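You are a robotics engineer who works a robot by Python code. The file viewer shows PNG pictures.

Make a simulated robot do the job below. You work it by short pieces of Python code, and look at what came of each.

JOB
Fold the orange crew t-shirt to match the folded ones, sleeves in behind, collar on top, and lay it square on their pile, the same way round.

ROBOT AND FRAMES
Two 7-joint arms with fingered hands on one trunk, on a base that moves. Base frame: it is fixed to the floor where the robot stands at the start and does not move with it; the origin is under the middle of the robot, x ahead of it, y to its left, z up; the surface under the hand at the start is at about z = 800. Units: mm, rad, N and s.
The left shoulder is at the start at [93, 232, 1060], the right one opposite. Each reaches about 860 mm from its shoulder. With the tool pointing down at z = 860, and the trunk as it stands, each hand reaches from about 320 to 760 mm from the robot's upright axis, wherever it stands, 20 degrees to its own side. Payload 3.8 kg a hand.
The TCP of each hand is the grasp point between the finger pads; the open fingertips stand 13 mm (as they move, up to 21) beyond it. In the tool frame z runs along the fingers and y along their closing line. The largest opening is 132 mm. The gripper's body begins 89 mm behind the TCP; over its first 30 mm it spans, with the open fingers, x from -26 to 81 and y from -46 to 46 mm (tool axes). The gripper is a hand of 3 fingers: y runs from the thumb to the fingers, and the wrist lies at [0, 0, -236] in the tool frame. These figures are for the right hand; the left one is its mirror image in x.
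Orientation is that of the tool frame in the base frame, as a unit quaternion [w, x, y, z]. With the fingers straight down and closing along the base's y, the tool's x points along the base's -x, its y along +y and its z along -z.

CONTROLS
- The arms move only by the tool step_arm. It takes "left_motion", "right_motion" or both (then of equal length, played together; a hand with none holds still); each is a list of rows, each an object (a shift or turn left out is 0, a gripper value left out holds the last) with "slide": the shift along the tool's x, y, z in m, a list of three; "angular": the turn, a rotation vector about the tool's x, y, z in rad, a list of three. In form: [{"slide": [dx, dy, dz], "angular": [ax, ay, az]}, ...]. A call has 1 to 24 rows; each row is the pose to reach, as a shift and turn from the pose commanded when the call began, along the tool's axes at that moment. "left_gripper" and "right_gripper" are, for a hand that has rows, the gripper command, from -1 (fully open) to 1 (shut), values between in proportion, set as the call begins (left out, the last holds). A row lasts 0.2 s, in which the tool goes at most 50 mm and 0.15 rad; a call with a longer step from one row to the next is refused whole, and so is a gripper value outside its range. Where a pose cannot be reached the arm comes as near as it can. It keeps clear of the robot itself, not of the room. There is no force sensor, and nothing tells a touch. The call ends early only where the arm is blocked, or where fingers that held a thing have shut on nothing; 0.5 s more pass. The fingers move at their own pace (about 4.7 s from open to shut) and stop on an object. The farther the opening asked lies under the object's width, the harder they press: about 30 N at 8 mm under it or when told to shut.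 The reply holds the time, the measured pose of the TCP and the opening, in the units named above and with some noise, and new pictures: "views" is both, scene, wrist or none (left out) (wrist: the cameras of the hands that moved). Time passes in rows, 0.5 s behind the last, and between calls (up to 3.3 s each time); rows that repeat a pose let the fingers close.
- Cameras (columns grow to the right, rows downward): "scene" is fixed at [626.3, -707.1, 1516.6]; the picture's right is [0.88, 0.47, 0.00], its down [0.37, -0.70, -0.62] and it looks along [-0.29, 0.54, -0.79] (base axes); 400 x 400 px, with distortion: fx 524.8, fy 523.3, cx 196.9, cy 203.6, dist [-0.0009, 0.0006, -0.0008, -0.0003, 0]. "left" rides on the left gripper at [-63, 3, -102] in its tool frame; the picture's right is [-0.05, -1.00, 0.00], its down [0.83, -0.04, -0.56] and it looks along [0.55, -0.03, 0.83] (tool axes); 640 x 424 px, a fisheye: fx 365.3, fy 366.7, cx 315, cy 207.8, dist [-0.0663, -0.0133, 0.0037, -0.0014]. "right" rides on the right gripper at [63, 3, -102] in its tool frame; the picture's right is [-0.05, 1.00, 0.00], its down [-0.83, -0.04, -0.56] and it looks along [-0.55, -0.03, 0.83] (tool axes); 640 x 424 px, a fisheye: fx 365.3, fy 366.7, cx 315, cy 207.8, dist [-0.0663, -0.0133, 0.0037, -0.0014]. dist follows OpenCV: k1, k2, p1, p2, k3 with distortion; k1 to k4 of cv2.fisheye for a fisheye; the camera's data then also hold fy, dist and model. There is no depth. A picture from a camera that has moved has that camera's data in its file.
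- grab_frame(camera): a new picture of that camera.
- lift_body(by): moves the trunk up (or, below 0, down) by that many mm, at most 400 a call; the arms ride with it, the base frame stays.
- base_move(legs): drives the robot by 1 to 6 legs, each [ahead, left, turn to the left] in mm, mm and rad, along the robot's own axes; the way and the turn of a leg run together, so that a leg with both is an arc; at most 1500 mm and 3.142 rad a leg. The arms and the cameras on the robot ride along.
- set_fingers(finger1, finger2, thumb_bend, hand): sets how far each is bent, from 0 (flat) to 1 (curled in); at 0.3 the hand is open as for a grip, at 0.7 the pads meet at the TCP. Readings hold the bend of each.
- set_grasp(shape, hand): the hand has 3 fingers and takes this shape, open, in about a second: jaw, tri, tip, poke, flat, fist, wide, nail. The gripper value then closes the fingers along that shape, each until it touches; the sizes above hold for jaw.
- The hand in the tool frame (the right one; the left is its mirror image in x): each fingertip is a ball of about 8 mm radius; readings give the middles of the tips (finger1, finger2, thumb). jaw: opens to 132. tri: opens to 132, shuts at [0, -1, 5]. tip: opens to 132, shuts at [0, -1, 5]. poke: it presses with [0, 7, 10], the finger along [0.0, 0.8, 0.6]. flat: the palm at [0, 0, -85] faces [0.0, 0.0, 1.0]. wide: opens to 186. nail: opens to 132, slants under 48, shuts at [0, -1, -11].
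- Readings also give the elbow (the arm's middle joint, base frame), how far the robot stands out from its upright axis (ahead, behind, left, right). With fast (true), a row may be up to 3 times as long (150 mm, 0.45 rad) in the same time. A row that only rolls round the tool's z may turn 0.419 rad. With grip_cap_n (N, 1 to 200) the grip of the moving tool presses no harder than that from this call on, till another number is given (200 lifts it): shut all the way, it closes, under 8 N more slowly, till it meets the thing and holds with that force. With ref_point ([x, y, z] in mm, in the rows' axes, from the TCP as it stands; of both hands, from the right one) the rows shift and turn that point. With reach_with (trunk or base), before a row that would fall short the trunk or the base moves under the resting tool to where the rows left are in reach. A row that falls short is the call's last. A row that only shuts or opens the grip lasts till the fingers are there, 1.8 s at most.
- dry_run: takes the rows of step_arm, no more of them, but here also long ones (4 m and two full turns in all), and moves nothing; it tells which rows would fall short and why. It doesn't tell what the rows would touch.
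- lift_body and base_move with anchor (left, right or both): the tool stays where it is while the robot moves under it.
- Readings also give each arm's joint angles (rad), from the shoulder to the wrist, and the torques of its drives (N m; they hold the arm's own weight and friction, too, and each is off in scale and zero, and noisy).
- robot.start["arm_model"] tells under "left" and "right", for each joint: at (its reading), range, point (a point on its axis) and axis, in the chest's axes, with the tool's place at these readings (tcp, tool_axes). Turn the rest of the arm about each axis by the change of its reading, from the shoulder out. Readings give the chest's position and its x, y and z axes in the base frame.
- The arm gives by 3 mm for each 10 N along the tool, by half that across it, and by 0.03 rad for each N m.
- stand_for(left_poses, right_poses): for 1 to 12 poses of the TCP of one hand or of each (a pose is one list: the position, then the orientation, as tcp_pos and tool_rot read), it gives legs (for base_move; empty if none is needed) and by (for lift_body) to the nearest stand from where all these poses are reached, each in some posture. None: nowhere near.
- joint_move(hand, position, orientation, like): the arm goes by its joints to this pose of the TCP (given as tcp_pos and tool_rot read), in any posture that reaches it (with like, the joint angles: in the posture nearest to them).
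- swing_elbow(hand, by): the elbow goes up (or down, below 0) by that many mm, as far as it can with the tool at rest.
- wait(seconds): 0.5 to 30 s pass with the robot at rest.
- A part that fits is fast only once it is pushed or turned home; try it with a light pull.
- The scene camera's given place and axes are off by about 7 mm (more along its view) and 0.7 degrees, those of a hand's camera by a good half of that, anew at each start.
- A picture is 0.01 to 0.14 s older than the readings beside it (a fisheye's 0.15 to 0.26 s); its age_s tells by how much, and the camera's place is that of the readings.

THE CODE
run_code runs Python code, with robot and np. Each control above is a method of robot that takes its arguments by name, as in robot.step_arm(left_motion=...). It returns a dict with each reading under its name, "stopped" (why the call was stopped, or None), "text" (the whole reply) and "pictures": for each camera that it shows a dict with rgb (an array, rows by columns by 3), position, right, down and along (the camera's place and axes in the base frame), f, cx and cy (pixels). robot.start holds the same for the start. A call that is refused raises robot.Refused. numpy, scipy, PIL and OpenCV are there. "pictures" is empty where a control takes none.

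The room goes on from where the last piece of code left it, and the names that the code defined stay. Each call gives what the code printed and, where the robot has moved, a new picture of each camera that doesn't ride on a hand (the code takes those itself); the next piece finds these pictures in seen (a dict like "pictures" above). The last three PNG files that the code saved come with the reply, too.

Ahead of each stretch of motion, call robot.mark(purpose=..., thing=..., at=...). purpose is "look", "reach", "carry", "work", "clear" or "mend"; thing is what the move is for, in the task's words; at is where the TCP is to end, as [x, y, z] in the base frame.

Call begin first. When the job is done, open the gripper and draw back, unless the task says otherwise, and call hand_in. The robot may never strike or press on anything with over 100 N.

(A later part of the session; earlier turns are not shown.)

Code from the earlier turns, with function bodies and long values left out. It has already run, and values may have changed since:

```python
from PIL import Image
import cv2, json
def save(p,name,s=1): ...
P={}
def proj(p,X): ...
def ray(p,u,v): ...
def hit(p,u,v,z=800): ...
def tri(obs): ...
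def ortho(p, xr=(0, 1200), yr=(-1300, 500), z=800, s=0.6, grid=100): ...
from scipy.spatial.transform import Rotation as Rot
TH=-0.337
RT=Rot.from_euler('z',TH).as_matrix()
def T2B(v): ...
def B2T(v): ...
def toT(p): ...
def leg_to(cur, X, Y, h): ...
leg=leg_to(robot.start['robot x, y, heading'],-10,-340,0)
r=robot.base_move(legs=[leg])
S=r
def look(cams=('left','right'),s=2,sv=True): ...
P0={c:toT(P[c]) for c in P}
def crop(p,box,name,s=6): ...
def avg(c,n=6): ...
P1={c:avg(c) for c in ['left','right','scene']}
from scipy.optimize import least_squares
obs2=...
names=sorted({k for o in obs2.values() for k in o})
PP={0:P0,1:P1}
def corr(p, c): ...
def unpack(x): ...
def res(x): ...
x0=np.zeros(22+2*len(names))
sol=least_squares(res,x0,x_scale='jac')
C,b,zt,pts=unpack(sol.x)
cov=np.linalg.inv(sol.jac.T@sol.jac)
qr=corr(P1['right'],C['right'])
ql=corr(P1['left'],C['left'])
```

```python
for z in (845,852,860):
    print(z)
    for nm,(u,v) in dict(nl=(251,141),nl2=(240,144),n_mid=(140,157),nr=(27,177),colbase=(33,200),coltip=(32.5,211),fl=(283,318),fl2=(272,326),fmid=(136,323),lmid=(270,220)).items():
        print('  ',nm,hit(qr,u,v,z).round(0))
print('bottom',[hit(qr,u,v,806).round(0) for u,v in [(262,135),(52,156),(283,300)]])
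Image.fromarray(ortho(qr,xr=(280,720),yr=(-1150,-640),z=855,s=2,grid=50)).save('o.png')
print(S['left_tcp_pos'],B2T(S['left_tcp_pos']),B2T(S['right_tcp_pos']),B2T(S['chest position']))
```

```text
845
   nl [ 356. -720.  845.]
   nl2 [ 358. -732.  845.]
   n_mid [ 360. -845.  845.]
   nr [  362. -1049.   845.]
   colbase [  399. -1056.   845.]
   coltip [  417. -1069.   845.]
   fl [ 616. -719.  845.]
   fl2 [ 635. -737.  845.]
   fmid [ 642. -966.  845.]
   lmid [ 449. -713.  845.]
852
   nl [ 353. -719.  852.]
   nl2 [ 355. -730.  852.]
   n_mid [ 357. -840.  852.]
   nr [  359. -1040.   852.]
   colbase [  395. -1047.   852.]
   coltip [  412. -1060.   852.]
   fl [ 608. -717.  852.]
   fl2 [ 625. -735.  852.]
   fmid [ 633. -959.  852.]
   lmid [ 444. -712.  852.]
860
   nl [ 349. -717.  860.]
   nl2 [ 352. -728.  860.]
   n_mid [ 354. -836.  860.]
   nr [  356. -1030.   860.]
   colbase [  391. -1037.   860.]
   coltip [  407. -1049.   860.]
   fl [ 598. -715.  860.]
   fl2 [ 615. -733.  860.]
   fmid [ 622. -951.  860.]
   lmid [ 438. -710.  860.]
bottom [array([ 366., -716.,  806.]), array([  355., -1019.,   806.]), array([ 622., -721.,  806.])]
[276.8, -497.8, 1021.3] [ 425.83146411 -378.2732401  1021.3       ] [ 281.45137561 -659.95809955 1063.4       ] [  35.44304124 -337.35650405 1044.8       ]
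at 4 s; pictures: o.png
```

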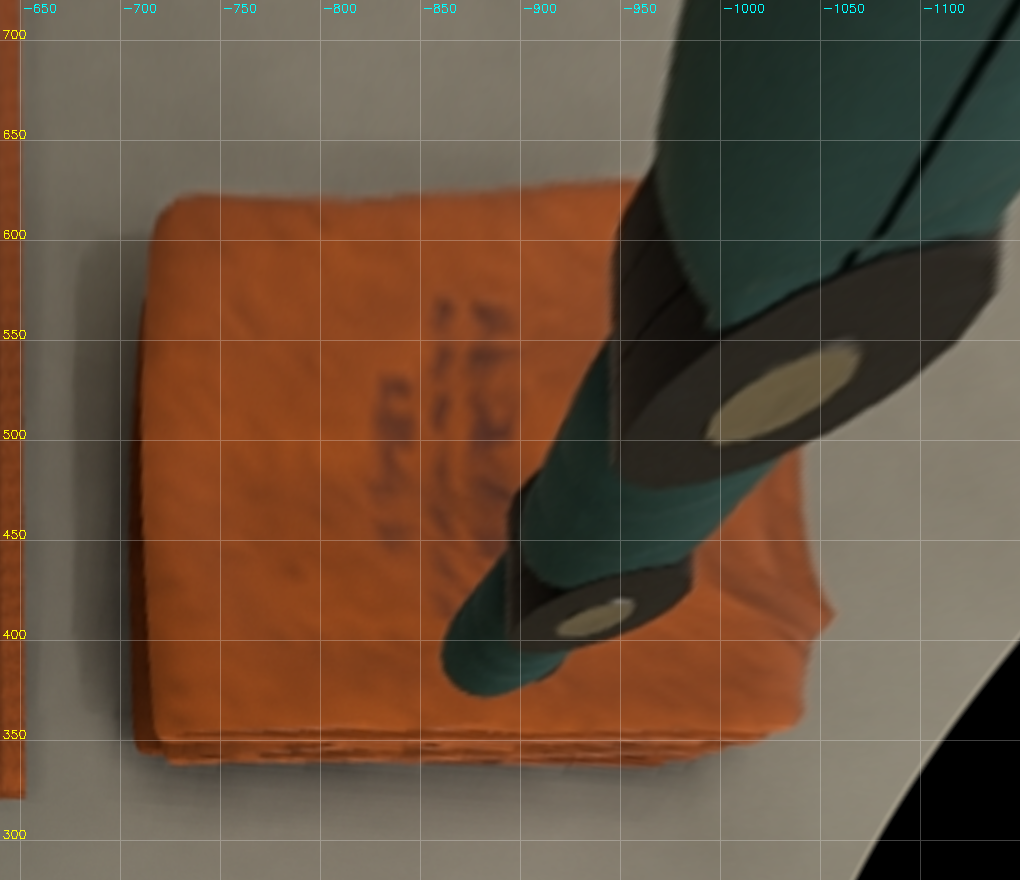

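```python
def q2R(q): return Rot.from_quat([q[1],q[2],q[3],q[0]]).as_matrix()
def R2q(R): x,y,z,w=Rot.from_matrix(R).as_quat(); return [float(w),float(x),float(y),float(z)]
R0=np.diag([-1.,1,-1])
def ori(yaw=0,pitch=0,roll=0):
    # table frame. yaw (deg) about z from closing along +Y; pitch>0: fingers point toward +X; roll>0: fingers point toward +Y
    return Rot.from_euler('x',roll,degrees=True).as_matrix()@Rot.from_euler('y',-pitch,degrees=True).as_matrix()@Rot.from_euler('z',yaw,degrees=True).as_matrix()@R0
def pose(S,h): return B2T(S[h+'_tcp_pos']),RT.T@q2R(S[h+'_tool_rot'])
def row(p0,R0_,p,R): return {'slide':(R0_.T@(np.asarray(p,float)-p0)/1000).tolist(),'angular':Rot.from_matrix(R0_.T@R).as_rotvec().tolist()}
def bp(p,R): return T2B(p).tolist()+R2q(RT@R)
def dry(h,L):
    p0,Rr=pose(S,h)
    r=robot.dry_run(**{h+'_motion':[row(p0,Rr,p,R) for p,R in L]}); return r['text']
for h,p,o in [('left',(225,-140,820),(-90,0)),('left',(225,-140,820),(90,0)),('left',(225,-140,820),(0,0)),('right',(355,-635,820),(90,0)),('right',(355,-635,820),(-90,0)),
  ('right',(815,-630,820),(90,0)),('right',(725,-630,820),(90,0)),('left',(930,-140,820),(0,45)),('left',(840,-140,820),(-90,0)),('left',(780,-140,820),(-90,0))]:
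    print(h,p,o,'\n  ',dry(h,[(p,ori(*o))]))
    print('  ',robot.stand_for(**{h+'_poses':[bp(p,ori(*o))]})['text'])
```

```text
left (225, -140, 820) (-90, 0) 
   left hand would fall short: row 1 (row 1: joint 4 at its end (1 is at the shoulder); short by 122.0 mm and 0.506 rad; the last pose is in reach with the trunk moved by -300.0 mm; with reach_with the robot looks for a place from which the rows are in reach)
left fingertips at the last pose, as now bent (base frame): [[232.0, -243.0, 815.0], [240.0, -220.0, 815.0], [95.0, -182.0, 816.0]]
   legs: [[-75.0, 0.0, 0.0]]
by: 0.0
left (225, -140, 820) (90, 0) 
   left hand would fall short: row 1 (row 1: joint 4 at its end (1 is at the shoulder); short by 122.0 mm and 0.524 rad; the last pose is in reach with the trunk moved by -300.0 mm; with reach_with the robot looks for a place from which the rows are in reach)
left fingertips at the last pose, as now bent (base frame): [[100.0, -171.0, 815.0], [92.0, -194.0, 815.0], [237.0, -232.0, 816.0]]
   legs: [[-75.0, 0.0, 0.0]]
by: 0.0
left (225, -140, 820) (0, 0) 
   left hand would fall short: row 1 (row 1: joint 4 at its end (1 is at the shoulder); short by 125.0 mm and 0.0 rad; the last pose is in reach with the trunk moved by -200.0 mm; with reach_with the robot looks for a place from which the rows are in reach)
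left fingertips at the last pose, as now bent (base frame): [[202.0, -141.0, 815.0], [179.0, -133.0, 815.0], [141.0, -278.0, 816.0]]
   legs: [[-75.0, 0.0, 0.0]]
by: 0.0
right (355, -635, 820) (90, 0) 
   every row is in reach
right fingertips at the last pose, as now bent (base frame): [[51.0, -704.0, 815.0], [59.0, -681.0, 815.0], [196.0, -742.0, 816.0]]
   legs: []
by: 0.0
right (355, -635, 820) (-90, 0) 
   every row is in reach
right fingertips at the last pose, as now bent (base frame): [[199.0, -730.0, 815.0], [191.0, -753.0, 815.0], [54.0, -692.0, 816.0]]
   legs: []
by: 0.0
right (815, -630, 820) (90, 0) 
   right hand would fall short: row 1 (row 1: joint 2 at its end (1 is at the shoulder); short by 269.0 mm and 0.716 rad; no clear posture reaches the last pose from here; it does with the base 200.0 mm ahead and 0.0 to the left; with reach_with the robot looks for a place from which the rows are in reach)
right fingertips at the last pose, as now bent (base frame): [[487.0, -852.0, 815.0], [495.0, -829.0, 815.0], [631.0, -890.0, 817.0]]
   legs: [[150.0, -75.0, 0.0], [0.0, 0.0, 0.524]]
by: 100.0
right (725, -630, 820) (90, 0) 
   right hand would fall short: row 1 (row 1: joint 2 at its end (1 is at the shoulder); short by 177.0 mm and 0.559 rad; no clear posture reaches the last pose from here; it does with the base 100.0 mm ahead and 0.0 to the left; it does with the tool turned by [-0.175, -0.489, 0.0] rad about the base axes; with reach_with the robot looks for a place from which the rows are in reach)
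right fingertips at the last pose, as now bent (base frame): [[402.0, -822.0, 815.0], [410.0, -799.0, 815.0], [546.0, -860.0, 816.0]]
   legs: [[75.0, 0.0, 0.0], [0.0, 0.0, 0.524]]
by: 0.0
left (930, -140, 820) (0, 45) 
   left hand would fall short: row 1 (row 1: the arm is stretched; short by 99.0 mm and 0.14 rad; no clear posture reaches the last pose from here; it does with the base 100.0 mm ahead and 0.0 to the left and the trunk moved by -150.0; with reach_with the robot looks for a place from which the rows are in reach)
left fingertips at the last pose, as now bent (base frame): [[867.0, -375.0, 825.0], [851.0, -369.0, 808.0], [809.0, -512.0, 817.0]]
   legs: [[75.0, 0.0, 0.0], [0.0, 0.0, -0.524]]
by: 0.0
left (840, -140, 820) (-90, 0) 
   left hand would fall short: row 1 (row 1: the arm is stretched; short by 189.0 mm and 0.559 rad; no clear posture reaches the last pose from here; it does with the base 200.0 mm ahead and 0.0 to the left; with reach_with the robot looks for a place from which the rows are in reach)
left fingertips at the last pose, as now bent (base frame): [[812.0, -447.0, 815.0], [820.0, -424.0, 815.0], [676.0, -386.0, 816.0]]
   legs: [[150.0, 0.0, 0.0], [0.0, 0.0, -0.524]]
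by: 100.0
left (780, -140, 820) (-90, 0) 
   left hand would fall short: row 1 (row 1: the arm is stretched; short by 108.0 mm and 0.349 rad; no clear posture reaches the last pose from here; it does with the base 200.0 mm ahead and 0.0 to the left; with reach_with the robot looks for a place from which the rows are in reach)
left fingertips at the last pose, as now bent (base frame): [[756.0, -427.0, 815.0], [763.0, -404.0, 815.0], [619.0, -366.0, 816.0]]
   legs: [[150.0, 0.0, 0.0], [0.0, 0.0, -0.524]]
by: 100.0
at 4 s; pictures: scene
```

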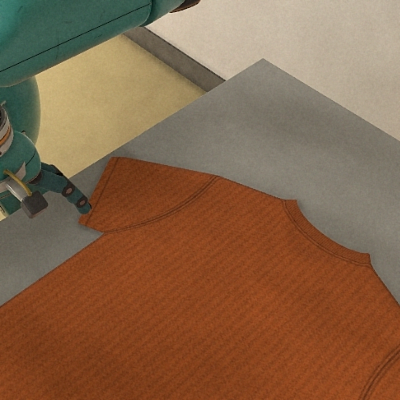

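```python
for xl,xr in [(720,650),(750,680),(780,700),(810,730),(840,780),(870,815),(905,815),(940,815),(1000,1000),(780,780),(820,820),(860,860)]:
    r=robot.stand_for(left_poses=[bp((xl,-170,820),ori(-90))],right_poses=[bp((xr,-630,820),ori(90))])
    print(xl,xr,r['text'].replace('\n',' | '))
crop(P0['scene'],(0,0,220,230),'a.png',5)
```

```text
720 650 legs: [[150.0, -75.0, 0.0]] | by: 100.0
750 680 legs: [[150.0, -75.0, 0.0]] | by: 100.0
780 700 legs: [[150.0, 0.0, 0.0], [0.0, 0.0, -0.262]] | by: 100.0
810 730 legs: None | by: None
840 780 legs: None | by: None
870 815 legs: None | by: None
905 815 legs: None | by: None
940 815 legs: None | by: None
1000 1000 legs: None | by: None
780 780 legs: None | by: None
820 820 legs: None | by: None
860 860 legs: None | by: None
at 4 s; pictures: scene, a.png
```

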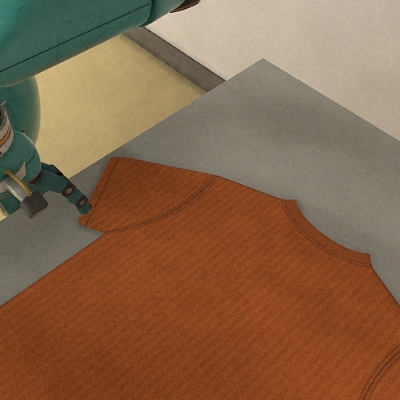

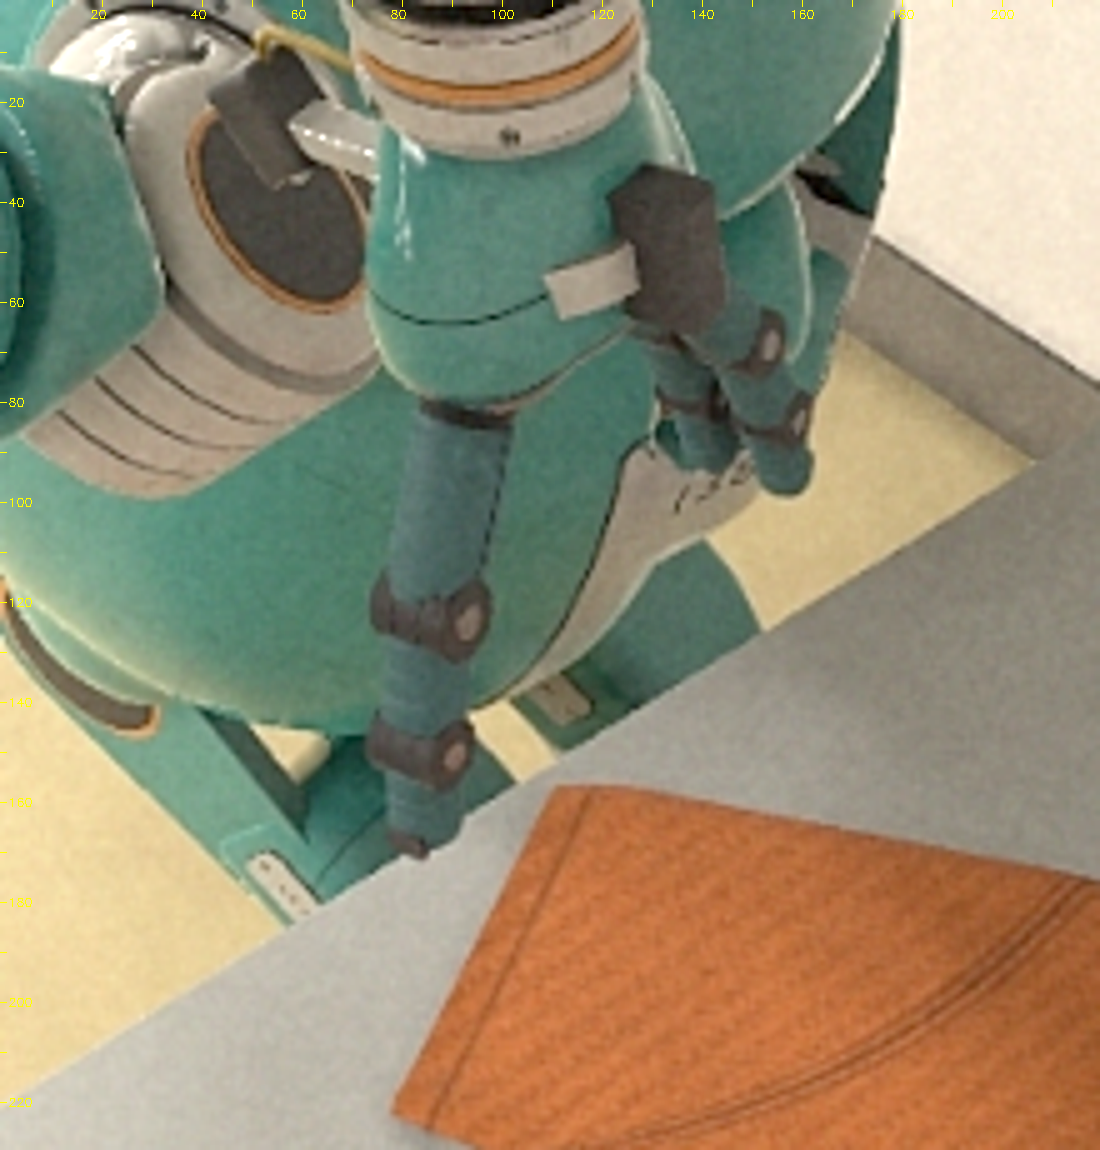

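```python
def read(n=5):
    rs=[robot.grab_frame(camera='scene') for i in range(n)]
    out={k:v for k,v in rs[-1].items() if k!='pictures'}
    for k,v in out.items():
        if k in('text','stopped') or isinstance(v,str): continue
        try: out[k]=np.mean([np.array(r[k],float) for r in rs],0)
        except Exception: pass
    return out
S=read(8)
print({k:(np.round(v,3).tolist() if not isinstance(v,(str,type(None))) else v) for k,v in S.items() if k!='text'})
def baseT(S):
    x,y,h=S['robot x, y, heading']; p=B2T([x,y,0]); return np.array([p[0],p[1],h-TH])
print(baseT(S))
def dryat(h,L,base,short=True):
    b0=baseT(S); Rz=Rot.from_euler('z',b0[2]-base[2]).as_matrix()
    L2=[(Rz@(np.array(p,float)-[base[0],base[1],0])+[b0[0],b0[1],0],Rz@R) for p,R in L]
    t=dry(h,L2); return t.split('\n')[0][:420]
LL=[((235,-134,900),ori(-101)),((235,-134,822),ori(-101)),((150,-134,890),ori(-101)),((60,-134,920),ori(-101)),((246,-134,990),ori(-90)),((420,-134,830),ori(-79)),((470,-134,840),ori(-79))]
LR=[((369,-623,900),ori(-45)),((369,-623,822),ori(-45)),((190,-623,855),ori(-45)),((246,-623,875),ori(-90)),((305,-623,830),ori(-135)),((345,-660,840),ori(-135))]
for base in [(-200,-340,0),(-230,-340,0),(-260,-340,0),(-200,-440,0),(-200,-260,0)]:
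    print(base); print('  L',dryat('left',LL,base)); print('  R',dryat('right',LR,base))
```

```text
{'stopped': None, 'taken': ''}
Traceback (most recent call last):
  File "code10", line 14, in <module>
    print(baseT(S))
          ~~~~~^^^
  File "code10", line 13, in baseT
    x,y,h=S['robot x, y, heading']; p=B2T([x,y,0]); return np.array([p[0],p[1],h-TH])
          ~^^^^^^^^^^^^^^^^^^^^^^^
KeyError: 'robot x, y, heading'
at 4 s; pictures: none, as the robot has not moved
```

```python
def mean_read(rs):
    out={k:v for k,v in rs[-1].items() if k!='pictures'}
    for k,v in list(out.items()):
        if k in('text','stopped') or isinstance(v,str): continue
        try:
            A=np.array([r[k] for r in rs],float)
            if k.endswith('tool_rot'): A=A*np.sign(A@A[0])[:,None]
            out[k]=A.mean(0)
        except Exception: pass
    return out
def read(n=1): return mean_read([robot.wait(seconds=0.5) for i in range(n)])
S=read(1)
print(baseT(S))
for base in [(-200,-340,0),(-230,-340,0),(-260,-340,0),(-200,-440,0),(-200,-260,0)]:
    print(base); print('  L',dryat('left',LL,base)); print('  R',dryat('right',LR,base))
```

```text
[-1.36843601e+01 -3.38675004e+02 -1.20000000e-02]
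(-200, -340, 0)
Traceback (most recent call last):
  File "code11", line 16, in <module>
    print(base); print('  L',dryat('left',LL,base)); print('  R',dryat('right',LR,base))
                             ^^^^^
NameError: name 'dryat' is not defined
at 4 s; pictures: scene
```

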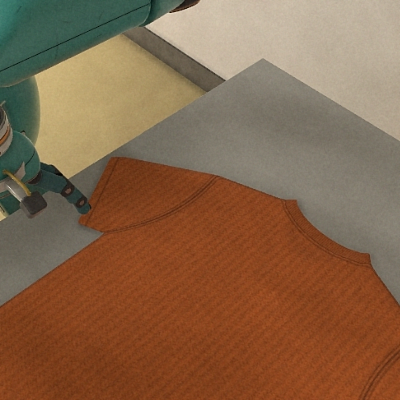

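```python
def dryat(h,L,base):
    b0=baseT(S); Rz=Rot.from_euler('z',b0[2]-base[2]).as_matrix()
    L2=[(Rz@(np.array(p,float)-[base[0],base[1],0])+[b0[0],b0[1],0],Rz@R) for p,R in L]
    t=dry(h,L2); return t.split('\n')[0][:420]
LL=[((235,-134,900),ori(-101)),((235,-134,822),ori(-101)),((150,-134,890),ori(-101)),((60,-134,920),ori(-101)),((246,-134,990),ori(-90)),((420,-134,830),ori(-79)),((470,-134,840),ori(-79))]
LR=[((369,-623,900),ori(-45)),((369,-623,822),ori(-45)),((190,-623,855),ori(-45)),((246,-623,875),ori(-90)),((305,-623,830),ori(-135)),((345,-660,840),ori(-135))]
for base in [(-150,-340,0),(-200,-340,0),(-230,-340,0),(-260,-340,0),(-200,-440,0),(-200,-260,0)]:
    print(base); print('  L',dryat('left',LL,base)); print('  R',dryat('right',LR,base))
print(S['text'] if 'text' in S else '')
```

```text
(-150, -340, 0)
  L left hand would fall short: row 3, 4, 5 (row 3: joint 4 at its end (1 is at the shoulder); short by 45.0 mm and 0.0 rad; another posture of the arm reaches the last pose; with reach_with the robot looks for a place from which the rows are in reach)
  R every row is in reach
(-200, -340, 0)
  L left hand would fall short: row 4 (row 4: joint 4 at its end (1 is at the shoulder); short by 68.0 mm and 0.0 rad; another posture of the arm reaches the last pose; with reach_with the robot looks for a place from which the rows are in reach)
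  R every row is in reach
(-230, -340, 0)
  L left hand would fall short: row 4 (row 4: joint 4 at its end (1 is at the shoulder); short by 33.0 mm and 0.0 rad; another posture of the arm reaches the last pose; with reach_with the robot looks for a place from which the rows are in reach)
  R right hand would fall short: row 1, 2 (row 1: joint 2 at its end (1 is at the shoulder); short by 18.0 mm and 0.035 rad; another posture of the arm reaches the last pose; with reach_with the robot looks for a place from which the rows are in reach)
(-260, -340, 0)
  L left hand would fall short: row 7 (row 7: the arm is stretched; short by 13.0 mm and 0.0 rad; no clear posture reaches the last pose from here; it does with the base 100.0 mm ahead and 0.0 to the left; it does with the tool turned by [-0.035, -0.262, 0.0] rad about the base axes; with reach_with the robot looks for a place from which the rows are in reach)
  R right hand would fall short: row 1, 2, 3, 6 (row 1: joint 2 at its end (1 is at the shoulder); short by 52.0 mm and 0.122 rad; another posture of the arm reaches the last pose; with reach_with the robot looks for a place from which the rows are in reach)
(-200, -440, 0)
  L left hand would fall short: row 4, 6, 7 (row 4: joint 2, 4 at its end (1 is at the shoulder); short by 37.0 mm and 0.0 rad; another posture of the arm reaches the last pose; with reach_with the robot looks for a place from which the rows are in reach)
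  R right hand would fall short: row 1, 2, 3, 5, 6 (row 1: joint 2 at its end (1 is at the shoulder); short by 55.0 mm and 0.14 rad; another posture of the arm reaches the last pose; with reach_with the robot looks for a place from which the rows are in reach)
(-200, -260, 0)
  L left hand would fall short: row 4 (row 4: joint 4, 6 at its end (1 is at the shoulder); short by 34.0 mm and 0.0 rad; another posture of the arm reaches the last pose; with reach_with the robot looks for a place from which the rows are in reach)
  R every row is in reach
t: 4.1
left_tcp_pos: [276.4, -498.7, 1021.2]
left_tool_rot: [-0.003, 0.172, 0.985, 0.003]
left_width: 131.8
left_shape: jaw
left_bend: [0.3, 0.3, 0.3]
left_fingertips: [[-11.8, 74.3, 5.4], [12.7, 74.4, 5.8], [0.4, -75.5, 4.3]]
left_joint angles: [2.525, 0.695, -1.361, 1.557, -1.08, 1.682, -0.126]
left_joint torques: [13.35, 7.8, 3.71, -1.25, -0.23, -0.05, -0.23]
left_elbow: [316.1, -207.2, 1213.1]
right_tcp_pos: [46.8, -716.6, 1063.4]
right_tool_rot: [-0.003, 0.167, 0.986, -0.001]
right_width: 131.8
right_shape: jaw
right_bend: [0.3, 0.3, 0.3]
right_fingertips: [[11.4, 74.0, 4.5], [-12.7, 74.5, 4.7], [0.0, -75.9, 3.6]]
right_joint angles: [1.203, 2.344, -0.101, 2.157, 2.471, -1.709, -0.892]
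right_joint torques: [2.45, 7.69, 4.24, -6.73, -0.11, 0.07, 0.1]
right_elbow: [-233.1, -797.0, 1238.0]
trunk travel left (down, up): [-346.0, 136.0]
robot x, y, heading: [-124.9, -315.1, -0.349]
stands out: [520.0, 280.0, 310.0, 570.0]
chest position: [-78.7, -330.9, 1044.7]
chest axes: [[0.8204, -0.2928, -0.4912], [0.3362, 0.9418, 0.0], [0.4626, -0.1651, 0.871]]
at 4 s; pictures: scene
```

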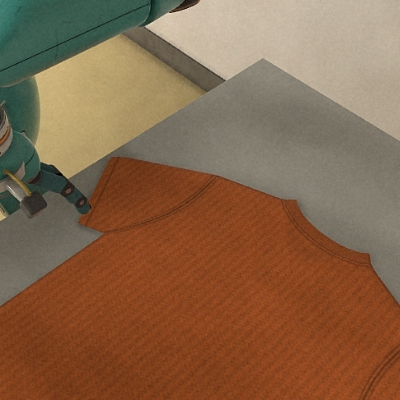

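```python
AM=robot.start['arm_model']
def fk(h,q,full=False):
    m=AM[h]; R=np.eye(3); t=np.zeros(3); pts=[];ax=[]
    for i in range(7):
        a=np.array(m['axis'][i]); a/=np.linalg.norm(a); p=np.array(m['point'][i])
        pts.append(R@p+t); ax.append(R@a)
        Ri=Rot.from_rotvec(a*(q[i]-m['at'][i])).as_matrix()
        t=R@(p-Ri@p)+t; R=R@Ri
    P_=R@np.array(m['tcp'])+t; Rt=R@np.array(m['tool_axes']).T
    return (P_,Rt,np.array(pts),np.array(ax)) if full else (P_,Rt)
def chestT(S): return B2T(S['chest position']),RT.T@np.array(S['chest axes']).T
cp,cR=chestT(S)
for h in('left','right'):
    p,R=fk(h,S[h+'_joint angles']); print(cp+cR@p,pose(S,h)[0],Rot.from_matrix((cR@R).T@pose(S,h)[1]).magnitude())
def chest_at(base):
    Rz=Rot.from_euler('z',base[2]).as_matrix()
    return np.array([base[0],base[1],0])+Rz@[47.5,0,1044.8],Rz@Rot.from_euler('y',np.arcsin(0.4912)).as_matrix()
def ik(h,p,R,base,q0,w=0.02,mid=0.0):
    c,cR=chest_at(base); pc=cR.T@(np.array(p,float)-c); Rc=cR.T@R
    rg=np.array(AM[h]['range']); lo,hi=rg[:,0]+.05,rg[:,1]-.05; q0=np.clip(q0,lo+1e-3,hi-1e-3)
    def f(q):
        P_,Rt=fk(h,q); return np.r_[(P_-pc)/10,Rot.from_matrix(Rc.T@Rt).as_rotvec()*30,w*(q-q0),mid*((q-rg.mean(1))/(rg[:,1]-rg[:,0])*2)**3]
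    s=least_squares(f,q0,bounds=(lo,hi)); P_,Rt,pts,ax=fk(h,s.x,True)
    return s.x,np.linalg.norm(s.fun[:6])*10,c+cR@pts[3]
LL=[((235,-134,900),ori(-101)),((235,-134,822),ori(-101)),((150,-134,890),ori(-101,-15)),((60,-134,920),ori(-101,-25)),((246,-134,990),ori(-90)),((420,-134,830),ori(-79,8)),((470,-134,840),ori(-79,12))]
for base in [(-215,-340,0),(-235,-340,0),(-235,-300,0),(-235,-260,0),(-215,-290,0)]:
    print(base); print('  L',dryat('left',LL,base)); print('  R',dryat('right',LR,base))
for h,L in(('left',LL),('right',LR)):
    q=np.array(S[h+'_joint angles'])
    for p,R in L:
        q,e,el=ik(h,p,R,(-235,-320,0),q,0.02,0.1); print(h,p,q.round(2),round(e,1),el.round())
```

```text
[ 425.7029067  -379.16680723 1021.31122394] [ 425.75155535 -379.25487883 1021.2       ] 0.001625539855902753
[ 281.18157709 -661.27653459 1063.66855956] [ 281.11658521 -660.81711957 1063.4       ] 0.0031636754130065447
(-215, -340, 0)
  L every row is in reach
  R right hand would fall short: row 2 (row 2: joint 2 at its end (1 is at the shoulder); short by 50.0 mm and 0.0 rad; another posture of the arm reaches the last pose; with reach_with the robot looks for a place from which the rows are in reach)
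(-235, -340, 0)
  L every row is in reach
  R right hand would fall short: row 1, 2 (row 1: joint 2 at its end (1 is at the shoulder); short by 24.0 mm and 0.052 rad; another posture of the arm reaches the last pose; with reach_with the robot looks for a place from which the rows are in reach)
(-235, -300, 0)
  L every row is in reach
  R right hand would fall short: row 1, 2 (row 1: joint 2 at its end (1 is at the shoulder); short by 5.0 mm and 0.0 rad; another posture of the arm reaches the last pose; with reach_with the robot looks for a place from which the rows are in reach)
(-235, -260, 0)
  L every row is in reach
  R every row is in reach
(-215, -290, 0)
  L every row is in reach
  R every row is in reach
left (235, -134, 900) [ 2.18  1.32 -1.41  1.99 -1.3   1.54 -2.18] 0.0 [  88.  127. 1138.]
left (235, -134, 822) [ 2.03  1.28 -1.46  2.03 -1.46  1.41 -2.15] 0.0 [  97.  128. 1104.]
left (150, -134, 890) [ 2.15  1.35 -1.42  2.1  -1.08  1.59 -2.12] 0.0 [  82.  135. 1133.]
left (60, -134, 920) [ 2.14  1.41 -1.32  2.28 -0.85  1.63 -1.99] 0.0 [  65.  150. 1137.]
left (246, -134, 990) [ 2.37  1.29 -1.41  1.83 -1.16  1.7  -2.06] 0.0 [  83.  112. 1178.]
left (420, -134, 830) [ 2.07  0.98 -1.5   1.3  -1.49  1.36 -2.18] 0.0 [ 152.   48. 1092.]
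left (470, -134, 840) [ 2.08  0.88 -1.48  1.07 -1.52  1.34 -2.3 ] 0.0 [ 164.   19. 1086.]
right (369, -623, 900) [-0.95  2.52  1.57  1.27  1.84 -1.52 -0.28] 22.7 [  68. -752. 1130.]
right (369, -623, 822) [-1.1   2.52  1.57  1.33  1.78 -1.36 -0.26] 26.3 [  69. -760. 1102.]
right (190, -623, 855) [-0.41  2.2   0.9   2.04  1.92 -1.25  0.04] 0.0 [ -24. -815. 1174.]
right (246, -623, 875) [-0.48  2.33  0.97  1.79  2.   -1.29  0.7 ] 0.0 [   7. -788. 1183.]
right (305, -623, 830) [-0.72  2.48  1.06  1.53  2.01 -1.22  1.37] 0.0 [  53. -756. 1158.]
right (345, -660, 840) [-0.88  2.52  1.25  1.26  1.97 -1.34  1.2 ] 0.0 [  66. -752. 1134.]
at 4 s; pictures: scene
```

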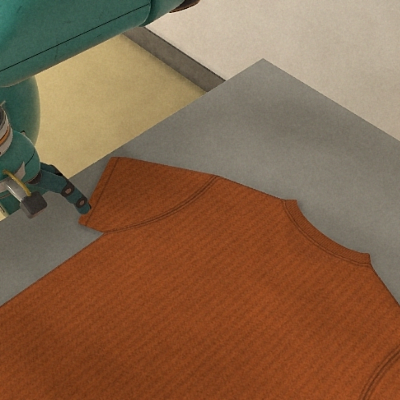

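```python
rng=np.random.default_rng(0)
def allik(h,p,R,base,n=30):
    rg=np.array(AM[h]['range']); out=[]
    for i in range(n):
        q=rng.uniform(rg[:,0],rg[:,1])
        q,e,el=ik(h,p,R,base,q,0.0,0.3)
        if e<2 and all(np.abs(q-o[0]).max()>0.2 for o in out): out.append((q,el,np.min(np.minimum(q-rg[:,0],rg[:,1]-q))))
    return sorted(out,key=lambda o:-o[2])
for p,R,base in [((369,-623,822),ori(-45),(-235,-320,0)),((305,-623,830),ori(-135),(-235,-320,0)),((600,-623,822),ori(45),(50,-340,0)),((460,-623,822),ori(135),(50,-340,0))]:
    print(p)
    for q,el,m in allik('right',p,R,base,20): print('   ',q.round(2),el.round(),round(m,2))
```

```text
(369, -623, 822)
    [ 1.96  1.24 -1.43  1.39  1.72 -1.46 -0.2 ] [ 106. -762. 1086.] 0.54
    [ 2.27 -0.04  1.94  1.39  1.5   1.52  1.5 ] [ 153. -417. 1073.] 0.36
    [ 2.23 -0.06  1.88  1.39 -1.6  -1.56 -1.65] [ 153. -417. 1062.] 0.35
    [ 2.11  1.24 -1.67  1.39 -1.31  1.36  2.92] [ 106. -755. 1112.] 0.08
(305, -623, 830)
    [ 1.98  1.42 -1.46  1.71 -1.41  1.43 -1.63] [  66. -798. 1104.] 0.58
    [ 1.94  1.41 -1.41  1.71  1.72 -1.45  1.52] [  66. -799. 1098.] 0.56
    [ 2.34 -0.16  1.96  1.71 -1.65 -1.51 -0.26] [ 131. -380. 1083.] 0.24
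    [ 2.34 -0.16  1.97  1.71  1.49  1.5   2.88] [ 131. -380. 1084.] 0.12
    [-0.73  2.48  1.07  1.53  2.   -1.22  1.37] [  53. -757. 1158.] 0.08
    [-0.7   2.49  1.03  1.53 -1.11  1.2  -1.78] [  54. -754. 1162.] 0.07
(600, -623, 822)
    [ 2.    1.35 -1.49  1.68 -1.41  1.41  1.55] [ 366. -805. 1101.] 0.6
    [ 1.94  1.35 -1.42  1.68  1.71 -1.44 -1.59] [ 366. -806. 1093.] 0.57
    [ 2.37 -0.18  2.02  1.68  1.48  1.46 -0.2 ] [ 411. -393. 1088.] 0.22
    [ 2.32 -0.2   1.95  1.68 -1.62 -1.51  2.94] [ 411. -391. 1073.] 0.06
    [-0.89  2.52  1.29  1.49 -1.24  1.28  1.42] [ 352. -772. 1133.] 0.05
    [-0.89  2.52  1.29  1.49  1.91 -1.28 -1.72] [ 352. -772. 1133.] 0.05
(460, -623, 822)
    [-0.42  2.26  0.82  2.12 -1.27  1.12  0.14] [ 274. -824. 1179.] 0.31
    [ 1.79  1.65 -1.27  2.26 -1.46  1.41  0.25] [ 285. -861. 1104.] 0.26
    [ 2.59 -0.3   2.22  2.25  1.48  1.31 -2.13] [ 366. -349. 1131.] 0.1
    [ 2.57 -0.31  2.2   2.25 -1.66 -1.34  1.01] [ 366. -347. 1125.] 0.09
    [-0.93  2.19  1.39  2.11  1.74 -1.29 -2.95] [ 273. -843. 1135.] 0.05
at 4 s; pictures: none, as the robot has not moved
```

```python
print(robot.stand_for(left_poses=[bp((40,-134,822),ori(-101))],right_poses=[bp((60,-560,822),ori(-45))])['text'])
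from scipy.interpolate import PchipInterpolator, CubicSpline
from scipy.spatial.transform import RotationSpline, Slerp
CMD={}
def sync(S_):
    for h in('left','right'): CMD[h]=pose(S_,h)
def g(w): return float(np.clip(1-2*w/132,-1,1))
def plan(W,v=35,wv=0.12,n=None,ease=True,ts=None):
    # W: hand -> waypoints [(p,R)], the same count for each hand; smooth path, both hands in step
    Ps={h:np.array([CMD[h][0]]+[np.array(p,float) for p,R in L]) for h,L in W.items()}
    Rs={h:Rot.from_matrix([CMD[h][1]]+[R for p,R in L]) for h,L in W.items()}
    if ts is None:
        seg=np.max([np.maximum(np.linalg.norm(np.diff(Ps[h],axis=0),axis=1)/v,(Rs[h][:-1].inv()*Rs[h][1:]).magnitude()/wv) for h in W],0)
        seg=np.maximum(seg,0.3)
    else: seg=np.array(ts,float)
    t=np.r_[0,np.cumsum(seg)]
    N=n or int(np.ceil(t[-1]+(1.5 if ease else 0)))
    while True:
        if ease and N>=4:
            sp=np.ones(N); sp[0]=sp[-1]=0.4; sp[1]=sp[-2]=0.8
        else: sp=np.ones(N)
        tt=np.minimum(np.cumsum(sp)/sp.sum()*t[-1],t[-1])
        out={h:list(zip(PchipInterpolator(t,Ps[h])(tt),Slerp(t,Rs[h])(tt).as_matrix())) for h in W}
        ok=True
        for h in W:
            pp=np.array([CMD[h][0]]+[p for p,R in out[h]]); rr=Rot.from_matrix([CMD[h][1]]+[R for p,R in out[h]])
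            if np.linalg.norm(np.diff(pp,axis=0),axis=1).max()>48.5 or (rr[:-1].inv()*rr[1:]).magnitude().max()>0.146: ok=False
        if ok: return out
        N+=1
def check(rows):
    kw={}
    for h,L in rows.items():
        idx=np.unique(np.linspace(0,len(L)-1,min(24,len(L))).round().astype(int))
        kw[h+'_motion']=[row(*CMD[h],*L[i]) for i in idx]
    t=robot.dry_run(**kw)['text']; return [l for l in t.split('\n') if 'fingertips' not in l]
LOG=[]
def play(rows,grip=None,**kw2):
    global S
    N=len(next(iter(rows.values()))); k=int(np.ceil(N/24)); cuts=np.linspace(0,N,k+1).round().astype(int)
    for a,b in zip(cuts[:-1],cuts[1:]):
        kw=dict(kw2)
        for h,L in rows.items():
            kw[h+'_motion']=[row(*CMD[h],*L[i]) for i in range(a,b)]
            if grip and h in grip and a==0: kw[h+'_gripper']=grip[h]
        S=robot.step_arm(**kw); LOG.append({k:v for k,v in S.items() if k!='pictures'})
        if S['stopped']:
            print('STOPPED',S['stopped']); sync(S); return False
        for h,L in rows.items(): CMD[h]=(np.array(L[b-1][0]),L[b-1][1])
    return True
def show(hs=('left','right')):
    for h in hs:
        p,R=pose(S,h)
        print(h,'p',p.round(1),'err',(p-CMD[h][0]).round(1),Rot.from_matrix(CMD[h][1].T@R).as_rotvec().round(3),'w',S[h+'_width'],'q',np.round(S[h+'_joint angles'],2).tolist(),'\n    tau',S[h+'_joint torques'],'tips',S[h+'_fingertips'],'bend',S[h+'_bend'])
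    print('t',S['t'],'base',baseT(S).round(3),'chest',B2T(S['chest position']).round(1))
def mark(purpose,thing,p): robot.mark(purpose=purpose,thing=thing,at=T2B(p).round(1).tolist())
def cam(c,n=3): return corr(avg(c,n),C[c])
def basego(X,Y,h=0,**kw):
    global S
    cp,cR=chestT(S); hd=np.arctan2(-cR[0,1],cR[1,1]); x,y,_=S['robot x, y, heading']
    S=robot.base_move(legs=[leg_to([x,y,hd+TH],X,Y,h)],**kw); print('stopped',S['stopped']); sync(S)
```

```text
legs: [[-150.0, 150.0, 0.0]]
by: 100.0
at 4 s; pictures: scene
```

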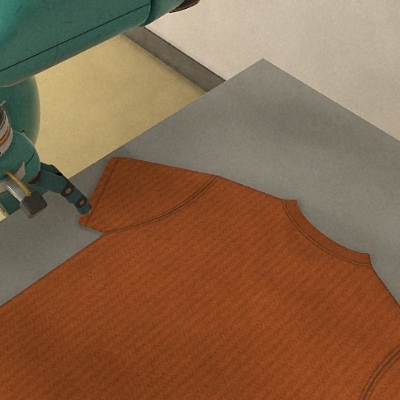

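```python
t_=robot.stand_for(left_poses=[bp((-20,-134,822),ori(-101))],right_poses=[bp((-20,-560,822),ori(-45))])['text']; print(t_)
uL=np.array([np.cos(np.radians(-11)),np.sin(np.radians(-11)),0]); uR=np.array([1,1,0])/2**.5
gL=np.array([*pts['nst'],0])+uL*43; gR=np.array([*pts['nh'],0])+uR*44
print(gL,gR)
mark('reach','near hem corner of the orange t-shirt',gR+[0,0,870])
basego(-225,-335)
print(baseT(S))
S=robot.joint_move(hand='right',position=T2B(gR+[-15,-5,950]).tolist(),orientation=R2q(RT@ori(-45)),like=[1.96,1.24,-1.43,1.39,1.72,-1.46,-0.2]); print(S['stopped']); sync(S); show()
rows=plan({'left':[(gL+[-5,-40,950],ori(-70)),(gL+[0,0,860],ori(-101))],'right':[(gR+[-5,-2,900],ori(-45)),(gR+[0,0,860],ori(-45))]})
print(len(rows['left']),check(rows))
```

```text
legs: []
by: -300.0
[ 243.87802108 -134.88322631    0.        ] [ 370.03427593 -622.42719345    0.        ]
stopped None
[-2.22783741e+02 -3.33419638e+02  3.00000000e-03]
None
left p [ 215.2 -373.  1021.2] err [0. 0. 0.] [0. 0. 0.] w 131.8 q [2.52, 0.69, -1.36, 1.56, -1.08, 1.68, -0.13] 
    tau [13.59, 8.09, 3.24, -1.51, -0.18, -0.08, -0.21] tips [[-11.8, 74.3, 5.4], [12.7, 74.4, 5.8], [0.4, -75.5, 4.3]] bend [0.3, 0.3, 0.3]
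right p [ 354.9 -627.7  950.2] err [0. 0. 0.] [0. 0. 0.] w 131.8 q [2.12, 1.3, -1.29, 1.44, 1.78, -1.74, -0.14] 
    tau [14.94, 4.54, 7.34, -1.47, -0.08, 0.25, 0.12] tips [[11.4, 74.0, 4.5], [-12.7, 74.5, 4.7], [0.0, -75.9, 3.6]] bend [0.3, 0.3, 0.3]
t 8.8 base [-2.23194e+02 -3.33458e+02  3.00000e-03] chest [-175.3 -334.3 1045.2]
17 ['every row is in reach']
at 9 s; pictures: scene
```

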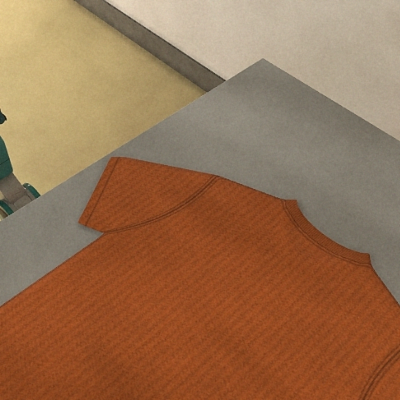

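```python
P2={c:cam(c) for c in ('right','scene')}
save(P2['right'],'r_hi.png',2)
mark('reach','near sleeve and hem corner of the orange t-shirt',gL+[0,0,860])
play(rows,{'left':g(46),'right':g(46)}); show()
def tips(h):
    p,R=pose(S,h); return p+np.array(S[h+'_fingertips'])@R.T
def overlay(p,h,name,extra=(),s=2):
    im=np.ascontiguousarray(np.asarray(Image.fromarray(p['rgb']).resize((640*s,424*s),Image.LANCZOS)))
    im=np.clip((im/255.)**0.8*290,0,255).astype('u1')
    for t in tips(h):
        u,v,_=proj(p,t); d=np.linalg.norm(t-p['position']); cv2.circle(im,(int((u+.5)*s),int((v+.5)*s)),int(8/d*365*s),(255,255,0),1)
        u,v,_=proj(p,[t[0],t[1],zt]); cv2.drawMarker(im,(int((u+.5)*s),int((v+.5)*s)),(0,255,255),cv2.MARKER_CROSS,10)
    for e in extra:
        u,v,ok=proj(p,e)
        if ok: cv2.drawMarker(im,(int((u+.5)*s),int((v+.5)*s)),(0,255,0),cv2.MARKER_TILTED_CROSS,10)
    Image.fromarray(im).save(name)
P3={c:cam(c) for c in ('left','right')}
ex=[[*pts[n],zt] for n in names]
for h in P3: overlay(P3[h],h,h+'.png',ex)
```

```text
left p [ 243.3 -134.4  860.3] err [-0.6  0.5  0.3] [ 0.    -0.004  0.004] w 45.9 q [1.94, 1.33, -1.24, 2.04, -1.42, 1.56, -2.18] 
    tau [11.5, 7.07, 4.43, -0.22, -0.14, -0.03, -0.21] tips [[-11.9, 31.2, 5.0], [12.4, 31.5, 5.3], [0.5, -32.1, 4.3]] bend [0.56, 0.56, 0.56]
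right p [ 369.3 -621.8  859.7] err [-0.8  0.7 -0.3] [ 0.001  0.002 -0.001] w 46.2 q [1.98, 1.25, -1.34, 1.45, 1.71, -1.57, -0.14] 
    tau [15.41, 5.14, 7.43, -1.49, -0.15, 0.17, 0.14] tips [[11.5, 31.7, 5.1], [-11.8, 30.8, 5.8], [-0.2, -31.8, 3.9]] bend [0.56, 0.56, 0.56]
t 12.7 base [-2.23194e+02 -3.33458e+02  3.00000e-03] chest [-175.3 -334.1 1044.9]
at 13 s; pictures: scene, r_hi.png, left.png, right.png
```

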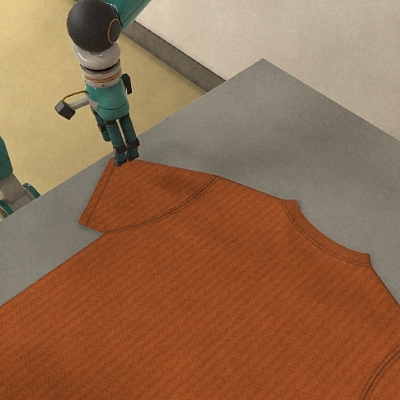

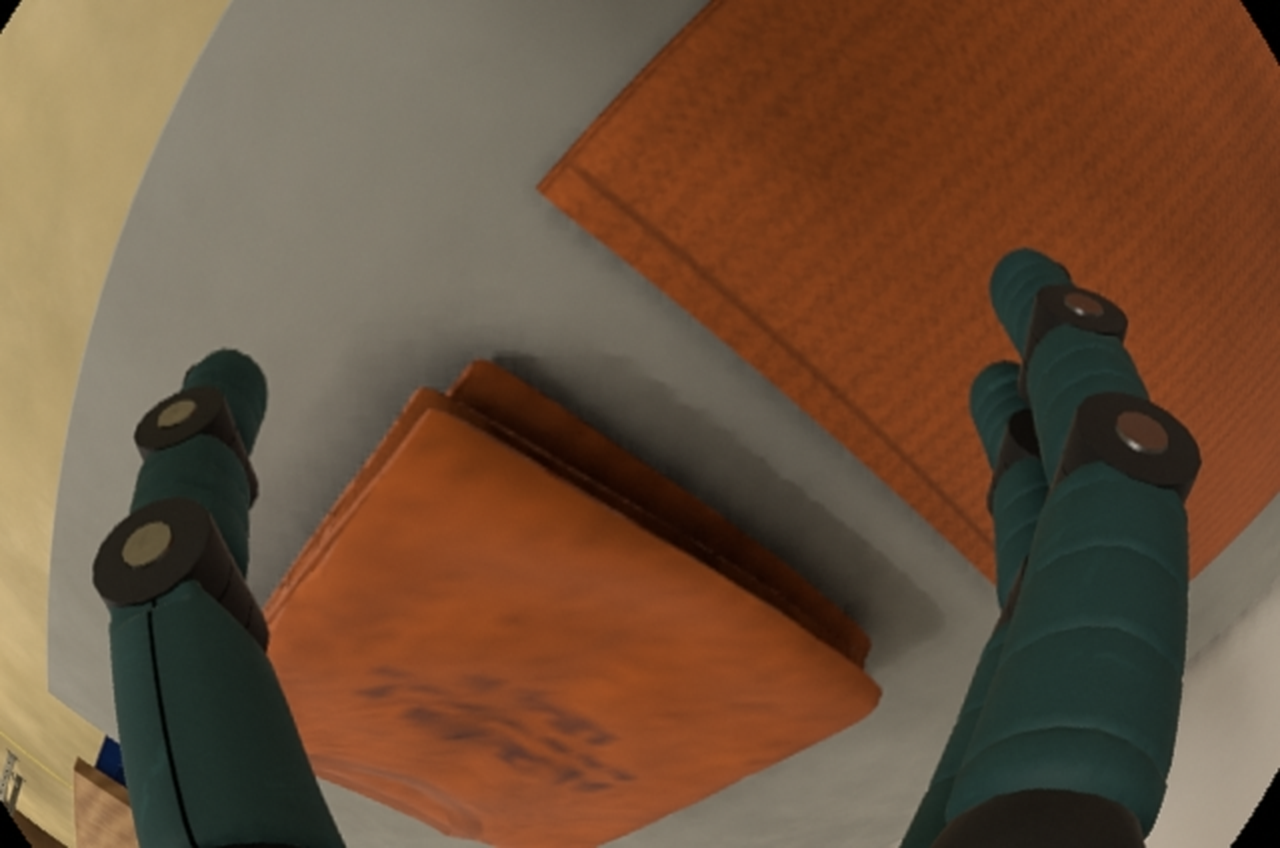

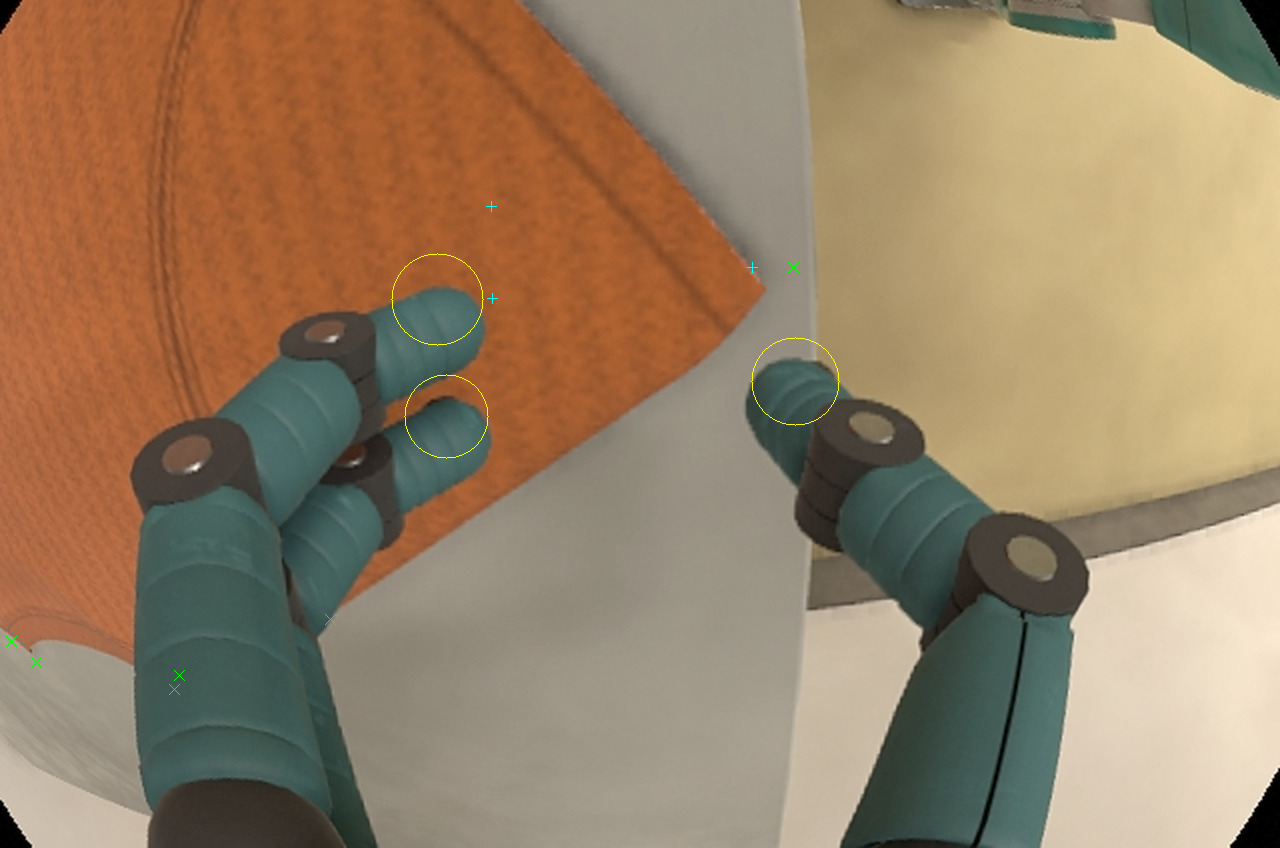

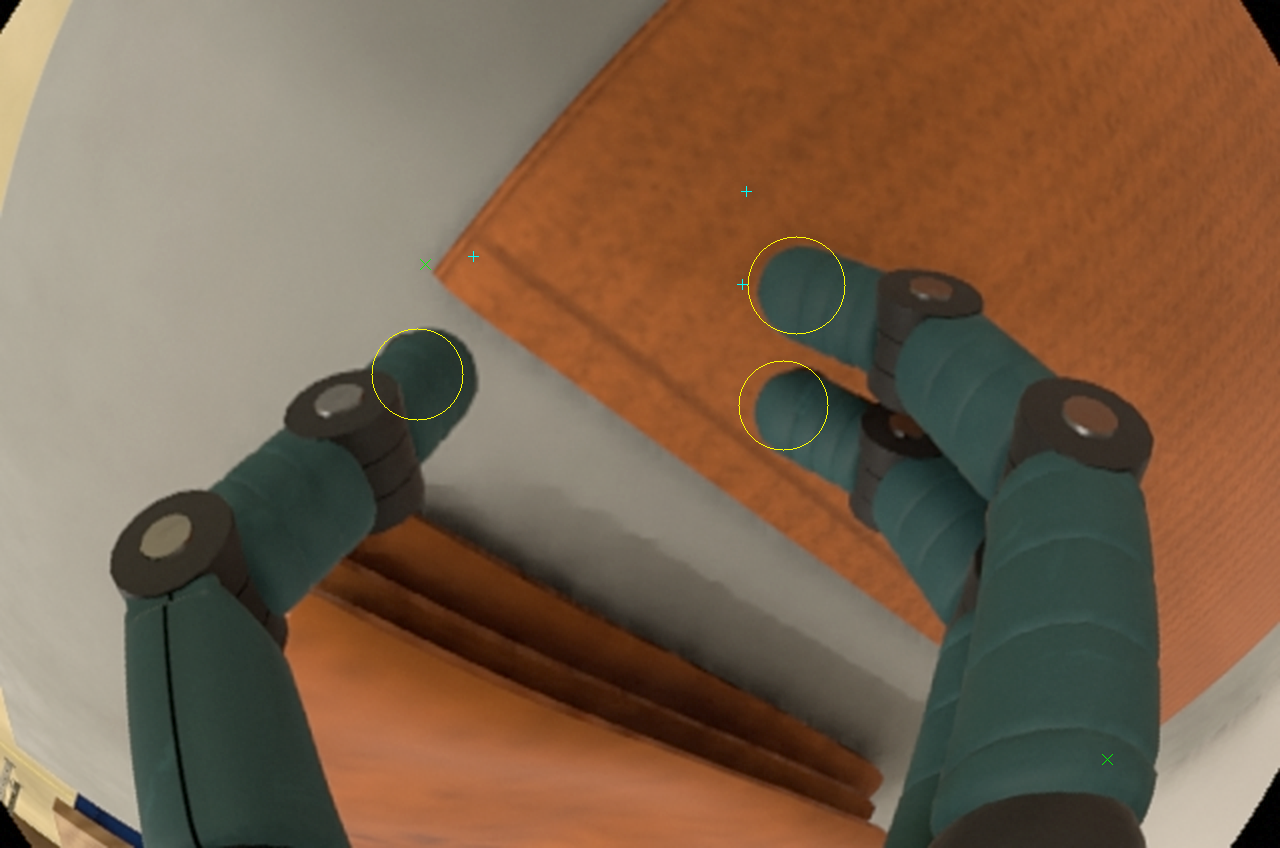

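```python
def uncorr(q,c):
    M2=np.stack([q['right'],q['down'],q['along']],1); M=M2@Rot.from_rotvec(c[3:]).as_matrix().T
    p=dict(q); p['right'],p['down'],p['along']=M.T; p['position']=q['position']-M@c[:3]; return p
C_old={k:v.copy() for k,v in C.items()}
PP[2]={c:uncorr(P2[c],C_old[c]) for c in P2}; PP[3]={c:uncorr(P3[c],C_old[c]) for c in P3}
obs2[('right',2)]=dict(nh=(537,187)); obs2[('right',3)]=dict(nh=(433,272)); obs2[('left',3)]=dict(nst=(766,289),cnt=(31,650))
# raised points (pile, table corner)
obs3={('right',1):dict(p1=(502,284),p2=(556,648)),('right',2):dict(p1=(428,400),p2=(878,695)),('left',1):dict(p1=(1200,371))}
def toolcam(h):
    sx=-1 if h=='left' else 1
    p=dict(PP[3][h]); pp,R=pose(S,h)
    p['position']=R.T@(p['position']-pp)
    for k in('right','down','along'): p[k]=R.T@p[k]
    return p
TC={h:toolcam(h) for h in('left','right')}
tipobs={'left':[((-12,31.3,5),(443,328)),((12,31.4,5.2),(452,437)),((0,-32,4.2),(790,402)),((-12,74.3,5.2),(230,325)),((12,74.3,5.3),(256,425)),((0,-75.5,4.2),(995,413))],
        'right':[((12,31.4,5),(803,290)),((-12,31.2,5.2),(797,410)),((0,-32,4.1),(433,373)),((12,74.2,5),(1028,287)),((-12,74.3,5),(1003,393)),((0,-75.7,4),(228,390))]}
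post={('left',0):0,('left',1):0,('right',0):1,('right',1):1,('right',2):2,('right',3):2,('left',3):3}
n3=['p1','p2']; NB=22+2*len(names)
def adj(x,c,k):
    C_,b,z,pts_=unpack(x); q=corr(PP[k][c],C_[c])
    if c!='scene':
        o=x[NB+6*post[(c,k)]:NB+6*post[(c,k)]+6]; Rr=Rot.from_rotvec(o[3:]).as_matrix()
        q['position']=q['position']+o[:3]
        for kk in('right','down','along'): q[kk]=Rr@q[kk]
        if k==1: q['position']=q['position']+[b[0],b[1],0]
    return q
def res2(x):
    C_,b,z,pts_=unpack(x); R=[]
    for (c,k),o in obs2.items():
        q=adj(x,c,k)
        for n,(u,v) in o.items():
            uu,vv,_=proj(q,[*pts_[n],z]); R+=[(uu-(u/2-.25))/0.7,(vv-(v/2-.25))/0.7]
    for (c,k),o in obs3.items():
        q=adj(x,c,k)
        for n,(u,v) in o.items():
            i=NB+24+3*n3.index(n); uu,vv,_=proj(q,x[i:i+3]); R+=[(uu-(u/2-.25))/4,(vv-(v/2-.25))/4]
    for h in tipobs:
        q=corr(TC[h],C_[h])
        for X,(u,v) in tipobs[h]:
            uu,vv,_=proj(q,X); R+=[(uu-(u/2-.25))/1.5,(vv-(v/2-.25))/1.5]
    R+=list(C_['scene']/[5,5,8,.009,.009,.009])+list(C_['left']/[3,3,3,.006,.006,.006])+list(C_['right']/[3,3,3,.006,.006,.006])
    R+=list(b/[2,2,.003])+[(z-800)/15]+list(x[NB:NB+24]/np.tile([2.5,2.5,2.5,.004,.004,.004],4))
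    return np.array(R)
x0=np.r_[sol.x,np.zeros(24),353,-719,852,615,-725,852]
sol2=least_squares(res2,x0,x_scale='jac'); C,b,zt,pts=unpack(sol2.x)
cov=np.linalg.inv(sol2.jac.T@sol2.jac)
print('cost',sol2.cost,'z',zt,np.sqrt(cov[21,21])); print({k:v.round(4).tolist() for k,v in C.items()})
print(sol2.x[NB:NB+24].reshape(4,6).round(3)); print(sol2.x[NB+24:].round(1))
print({n:pts[n].round(1).tolist() for n in names})
for k in (2,3):
    v=np.zeros(len(x0)); v[21]=1; v[NB+6*k+2]=-1; print('table in told z, posture',k,v@sol2.x,np.sqrt(v@cov@v))
zl=zt-sol2.x[NB+6*3+2]; zr=zt-sol2.x[NB+6*2+2]
print('sleeve tip (told)',hit(corr(PP[3]['left'],C['left']),766/2-.25,289/2-.25,zl),'hem (told)',hit(corr(PP[3]['right'],C['right']),433/2-.25,272/2-.25,zr))
print(np.abs(sol2.fun).max())
```

```text
cost 590.8853996152174 z 813.5210897395631 1.8315521487606226
{'scene': [-3.3354, 4.2206, -7.1308, 0.0156, -0.0153, 0.0197], 'left': [-0.6755, -3.4256, -4.382, -0.0015, 0.0215, -0.0229], 'right': [1.7568, 0.8641, 1.6588, -0.0066, 0.001, 0.0149]}
[[ 3.2440e+00 -1.1719e+01  1.3803e+01  3.0000e-03 -6.0000e-03 -4.0000e-02]
 [ 5.3470e+00 -3.6900e+00  5.3950e+00  2.0000e-03 -6.0000e-03 -1.1000e-02]
 [-8.6400e-01 -4.2560e+00  5.5880e+00  1.0000e-03  2.0000e-03  1.0000e-03]
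 [-8.0810e+00  2.1133e+01 -2.5061e+01  6.0000e-03 -4.0000e-03  7.9000e-02]]
[ 349.6 -723.2  861.7  627.6 -737.3  852.3]
{'cfb': [684.1, 17.8], 'cft': [667.0, 35.6], 'cnb': [499.7, 23.9], 'cnt': [516.9, 34.5], 'fap': [833.9, -251.1], 'fh': [828.3, -659.3], 'fsh': [800.4, -27.2], 'fsl': [884.2, -269.0], 'fst': [966.5, -135.3], 'nap': [339.3, -244.6], 'nh': [337.3, -656.9], 'nsh': [380.6, -20.4], 'nsl': [292.5, -261.8], 'nst': [202.4, -124.7]}
table in told z, posture 2 807.9332423137118 2.2570327608697855
table in told z, posture 3 838.5821831216324 1.8677780370169739
sleeve tip (told) [ 214.00106972 -144.13866057  838.58218312] hem (told) [ 338.30677335 -652.37533673  807.93324231]
19.715125078470443
at 13 s; pictures: none, as the robot has not moved
```

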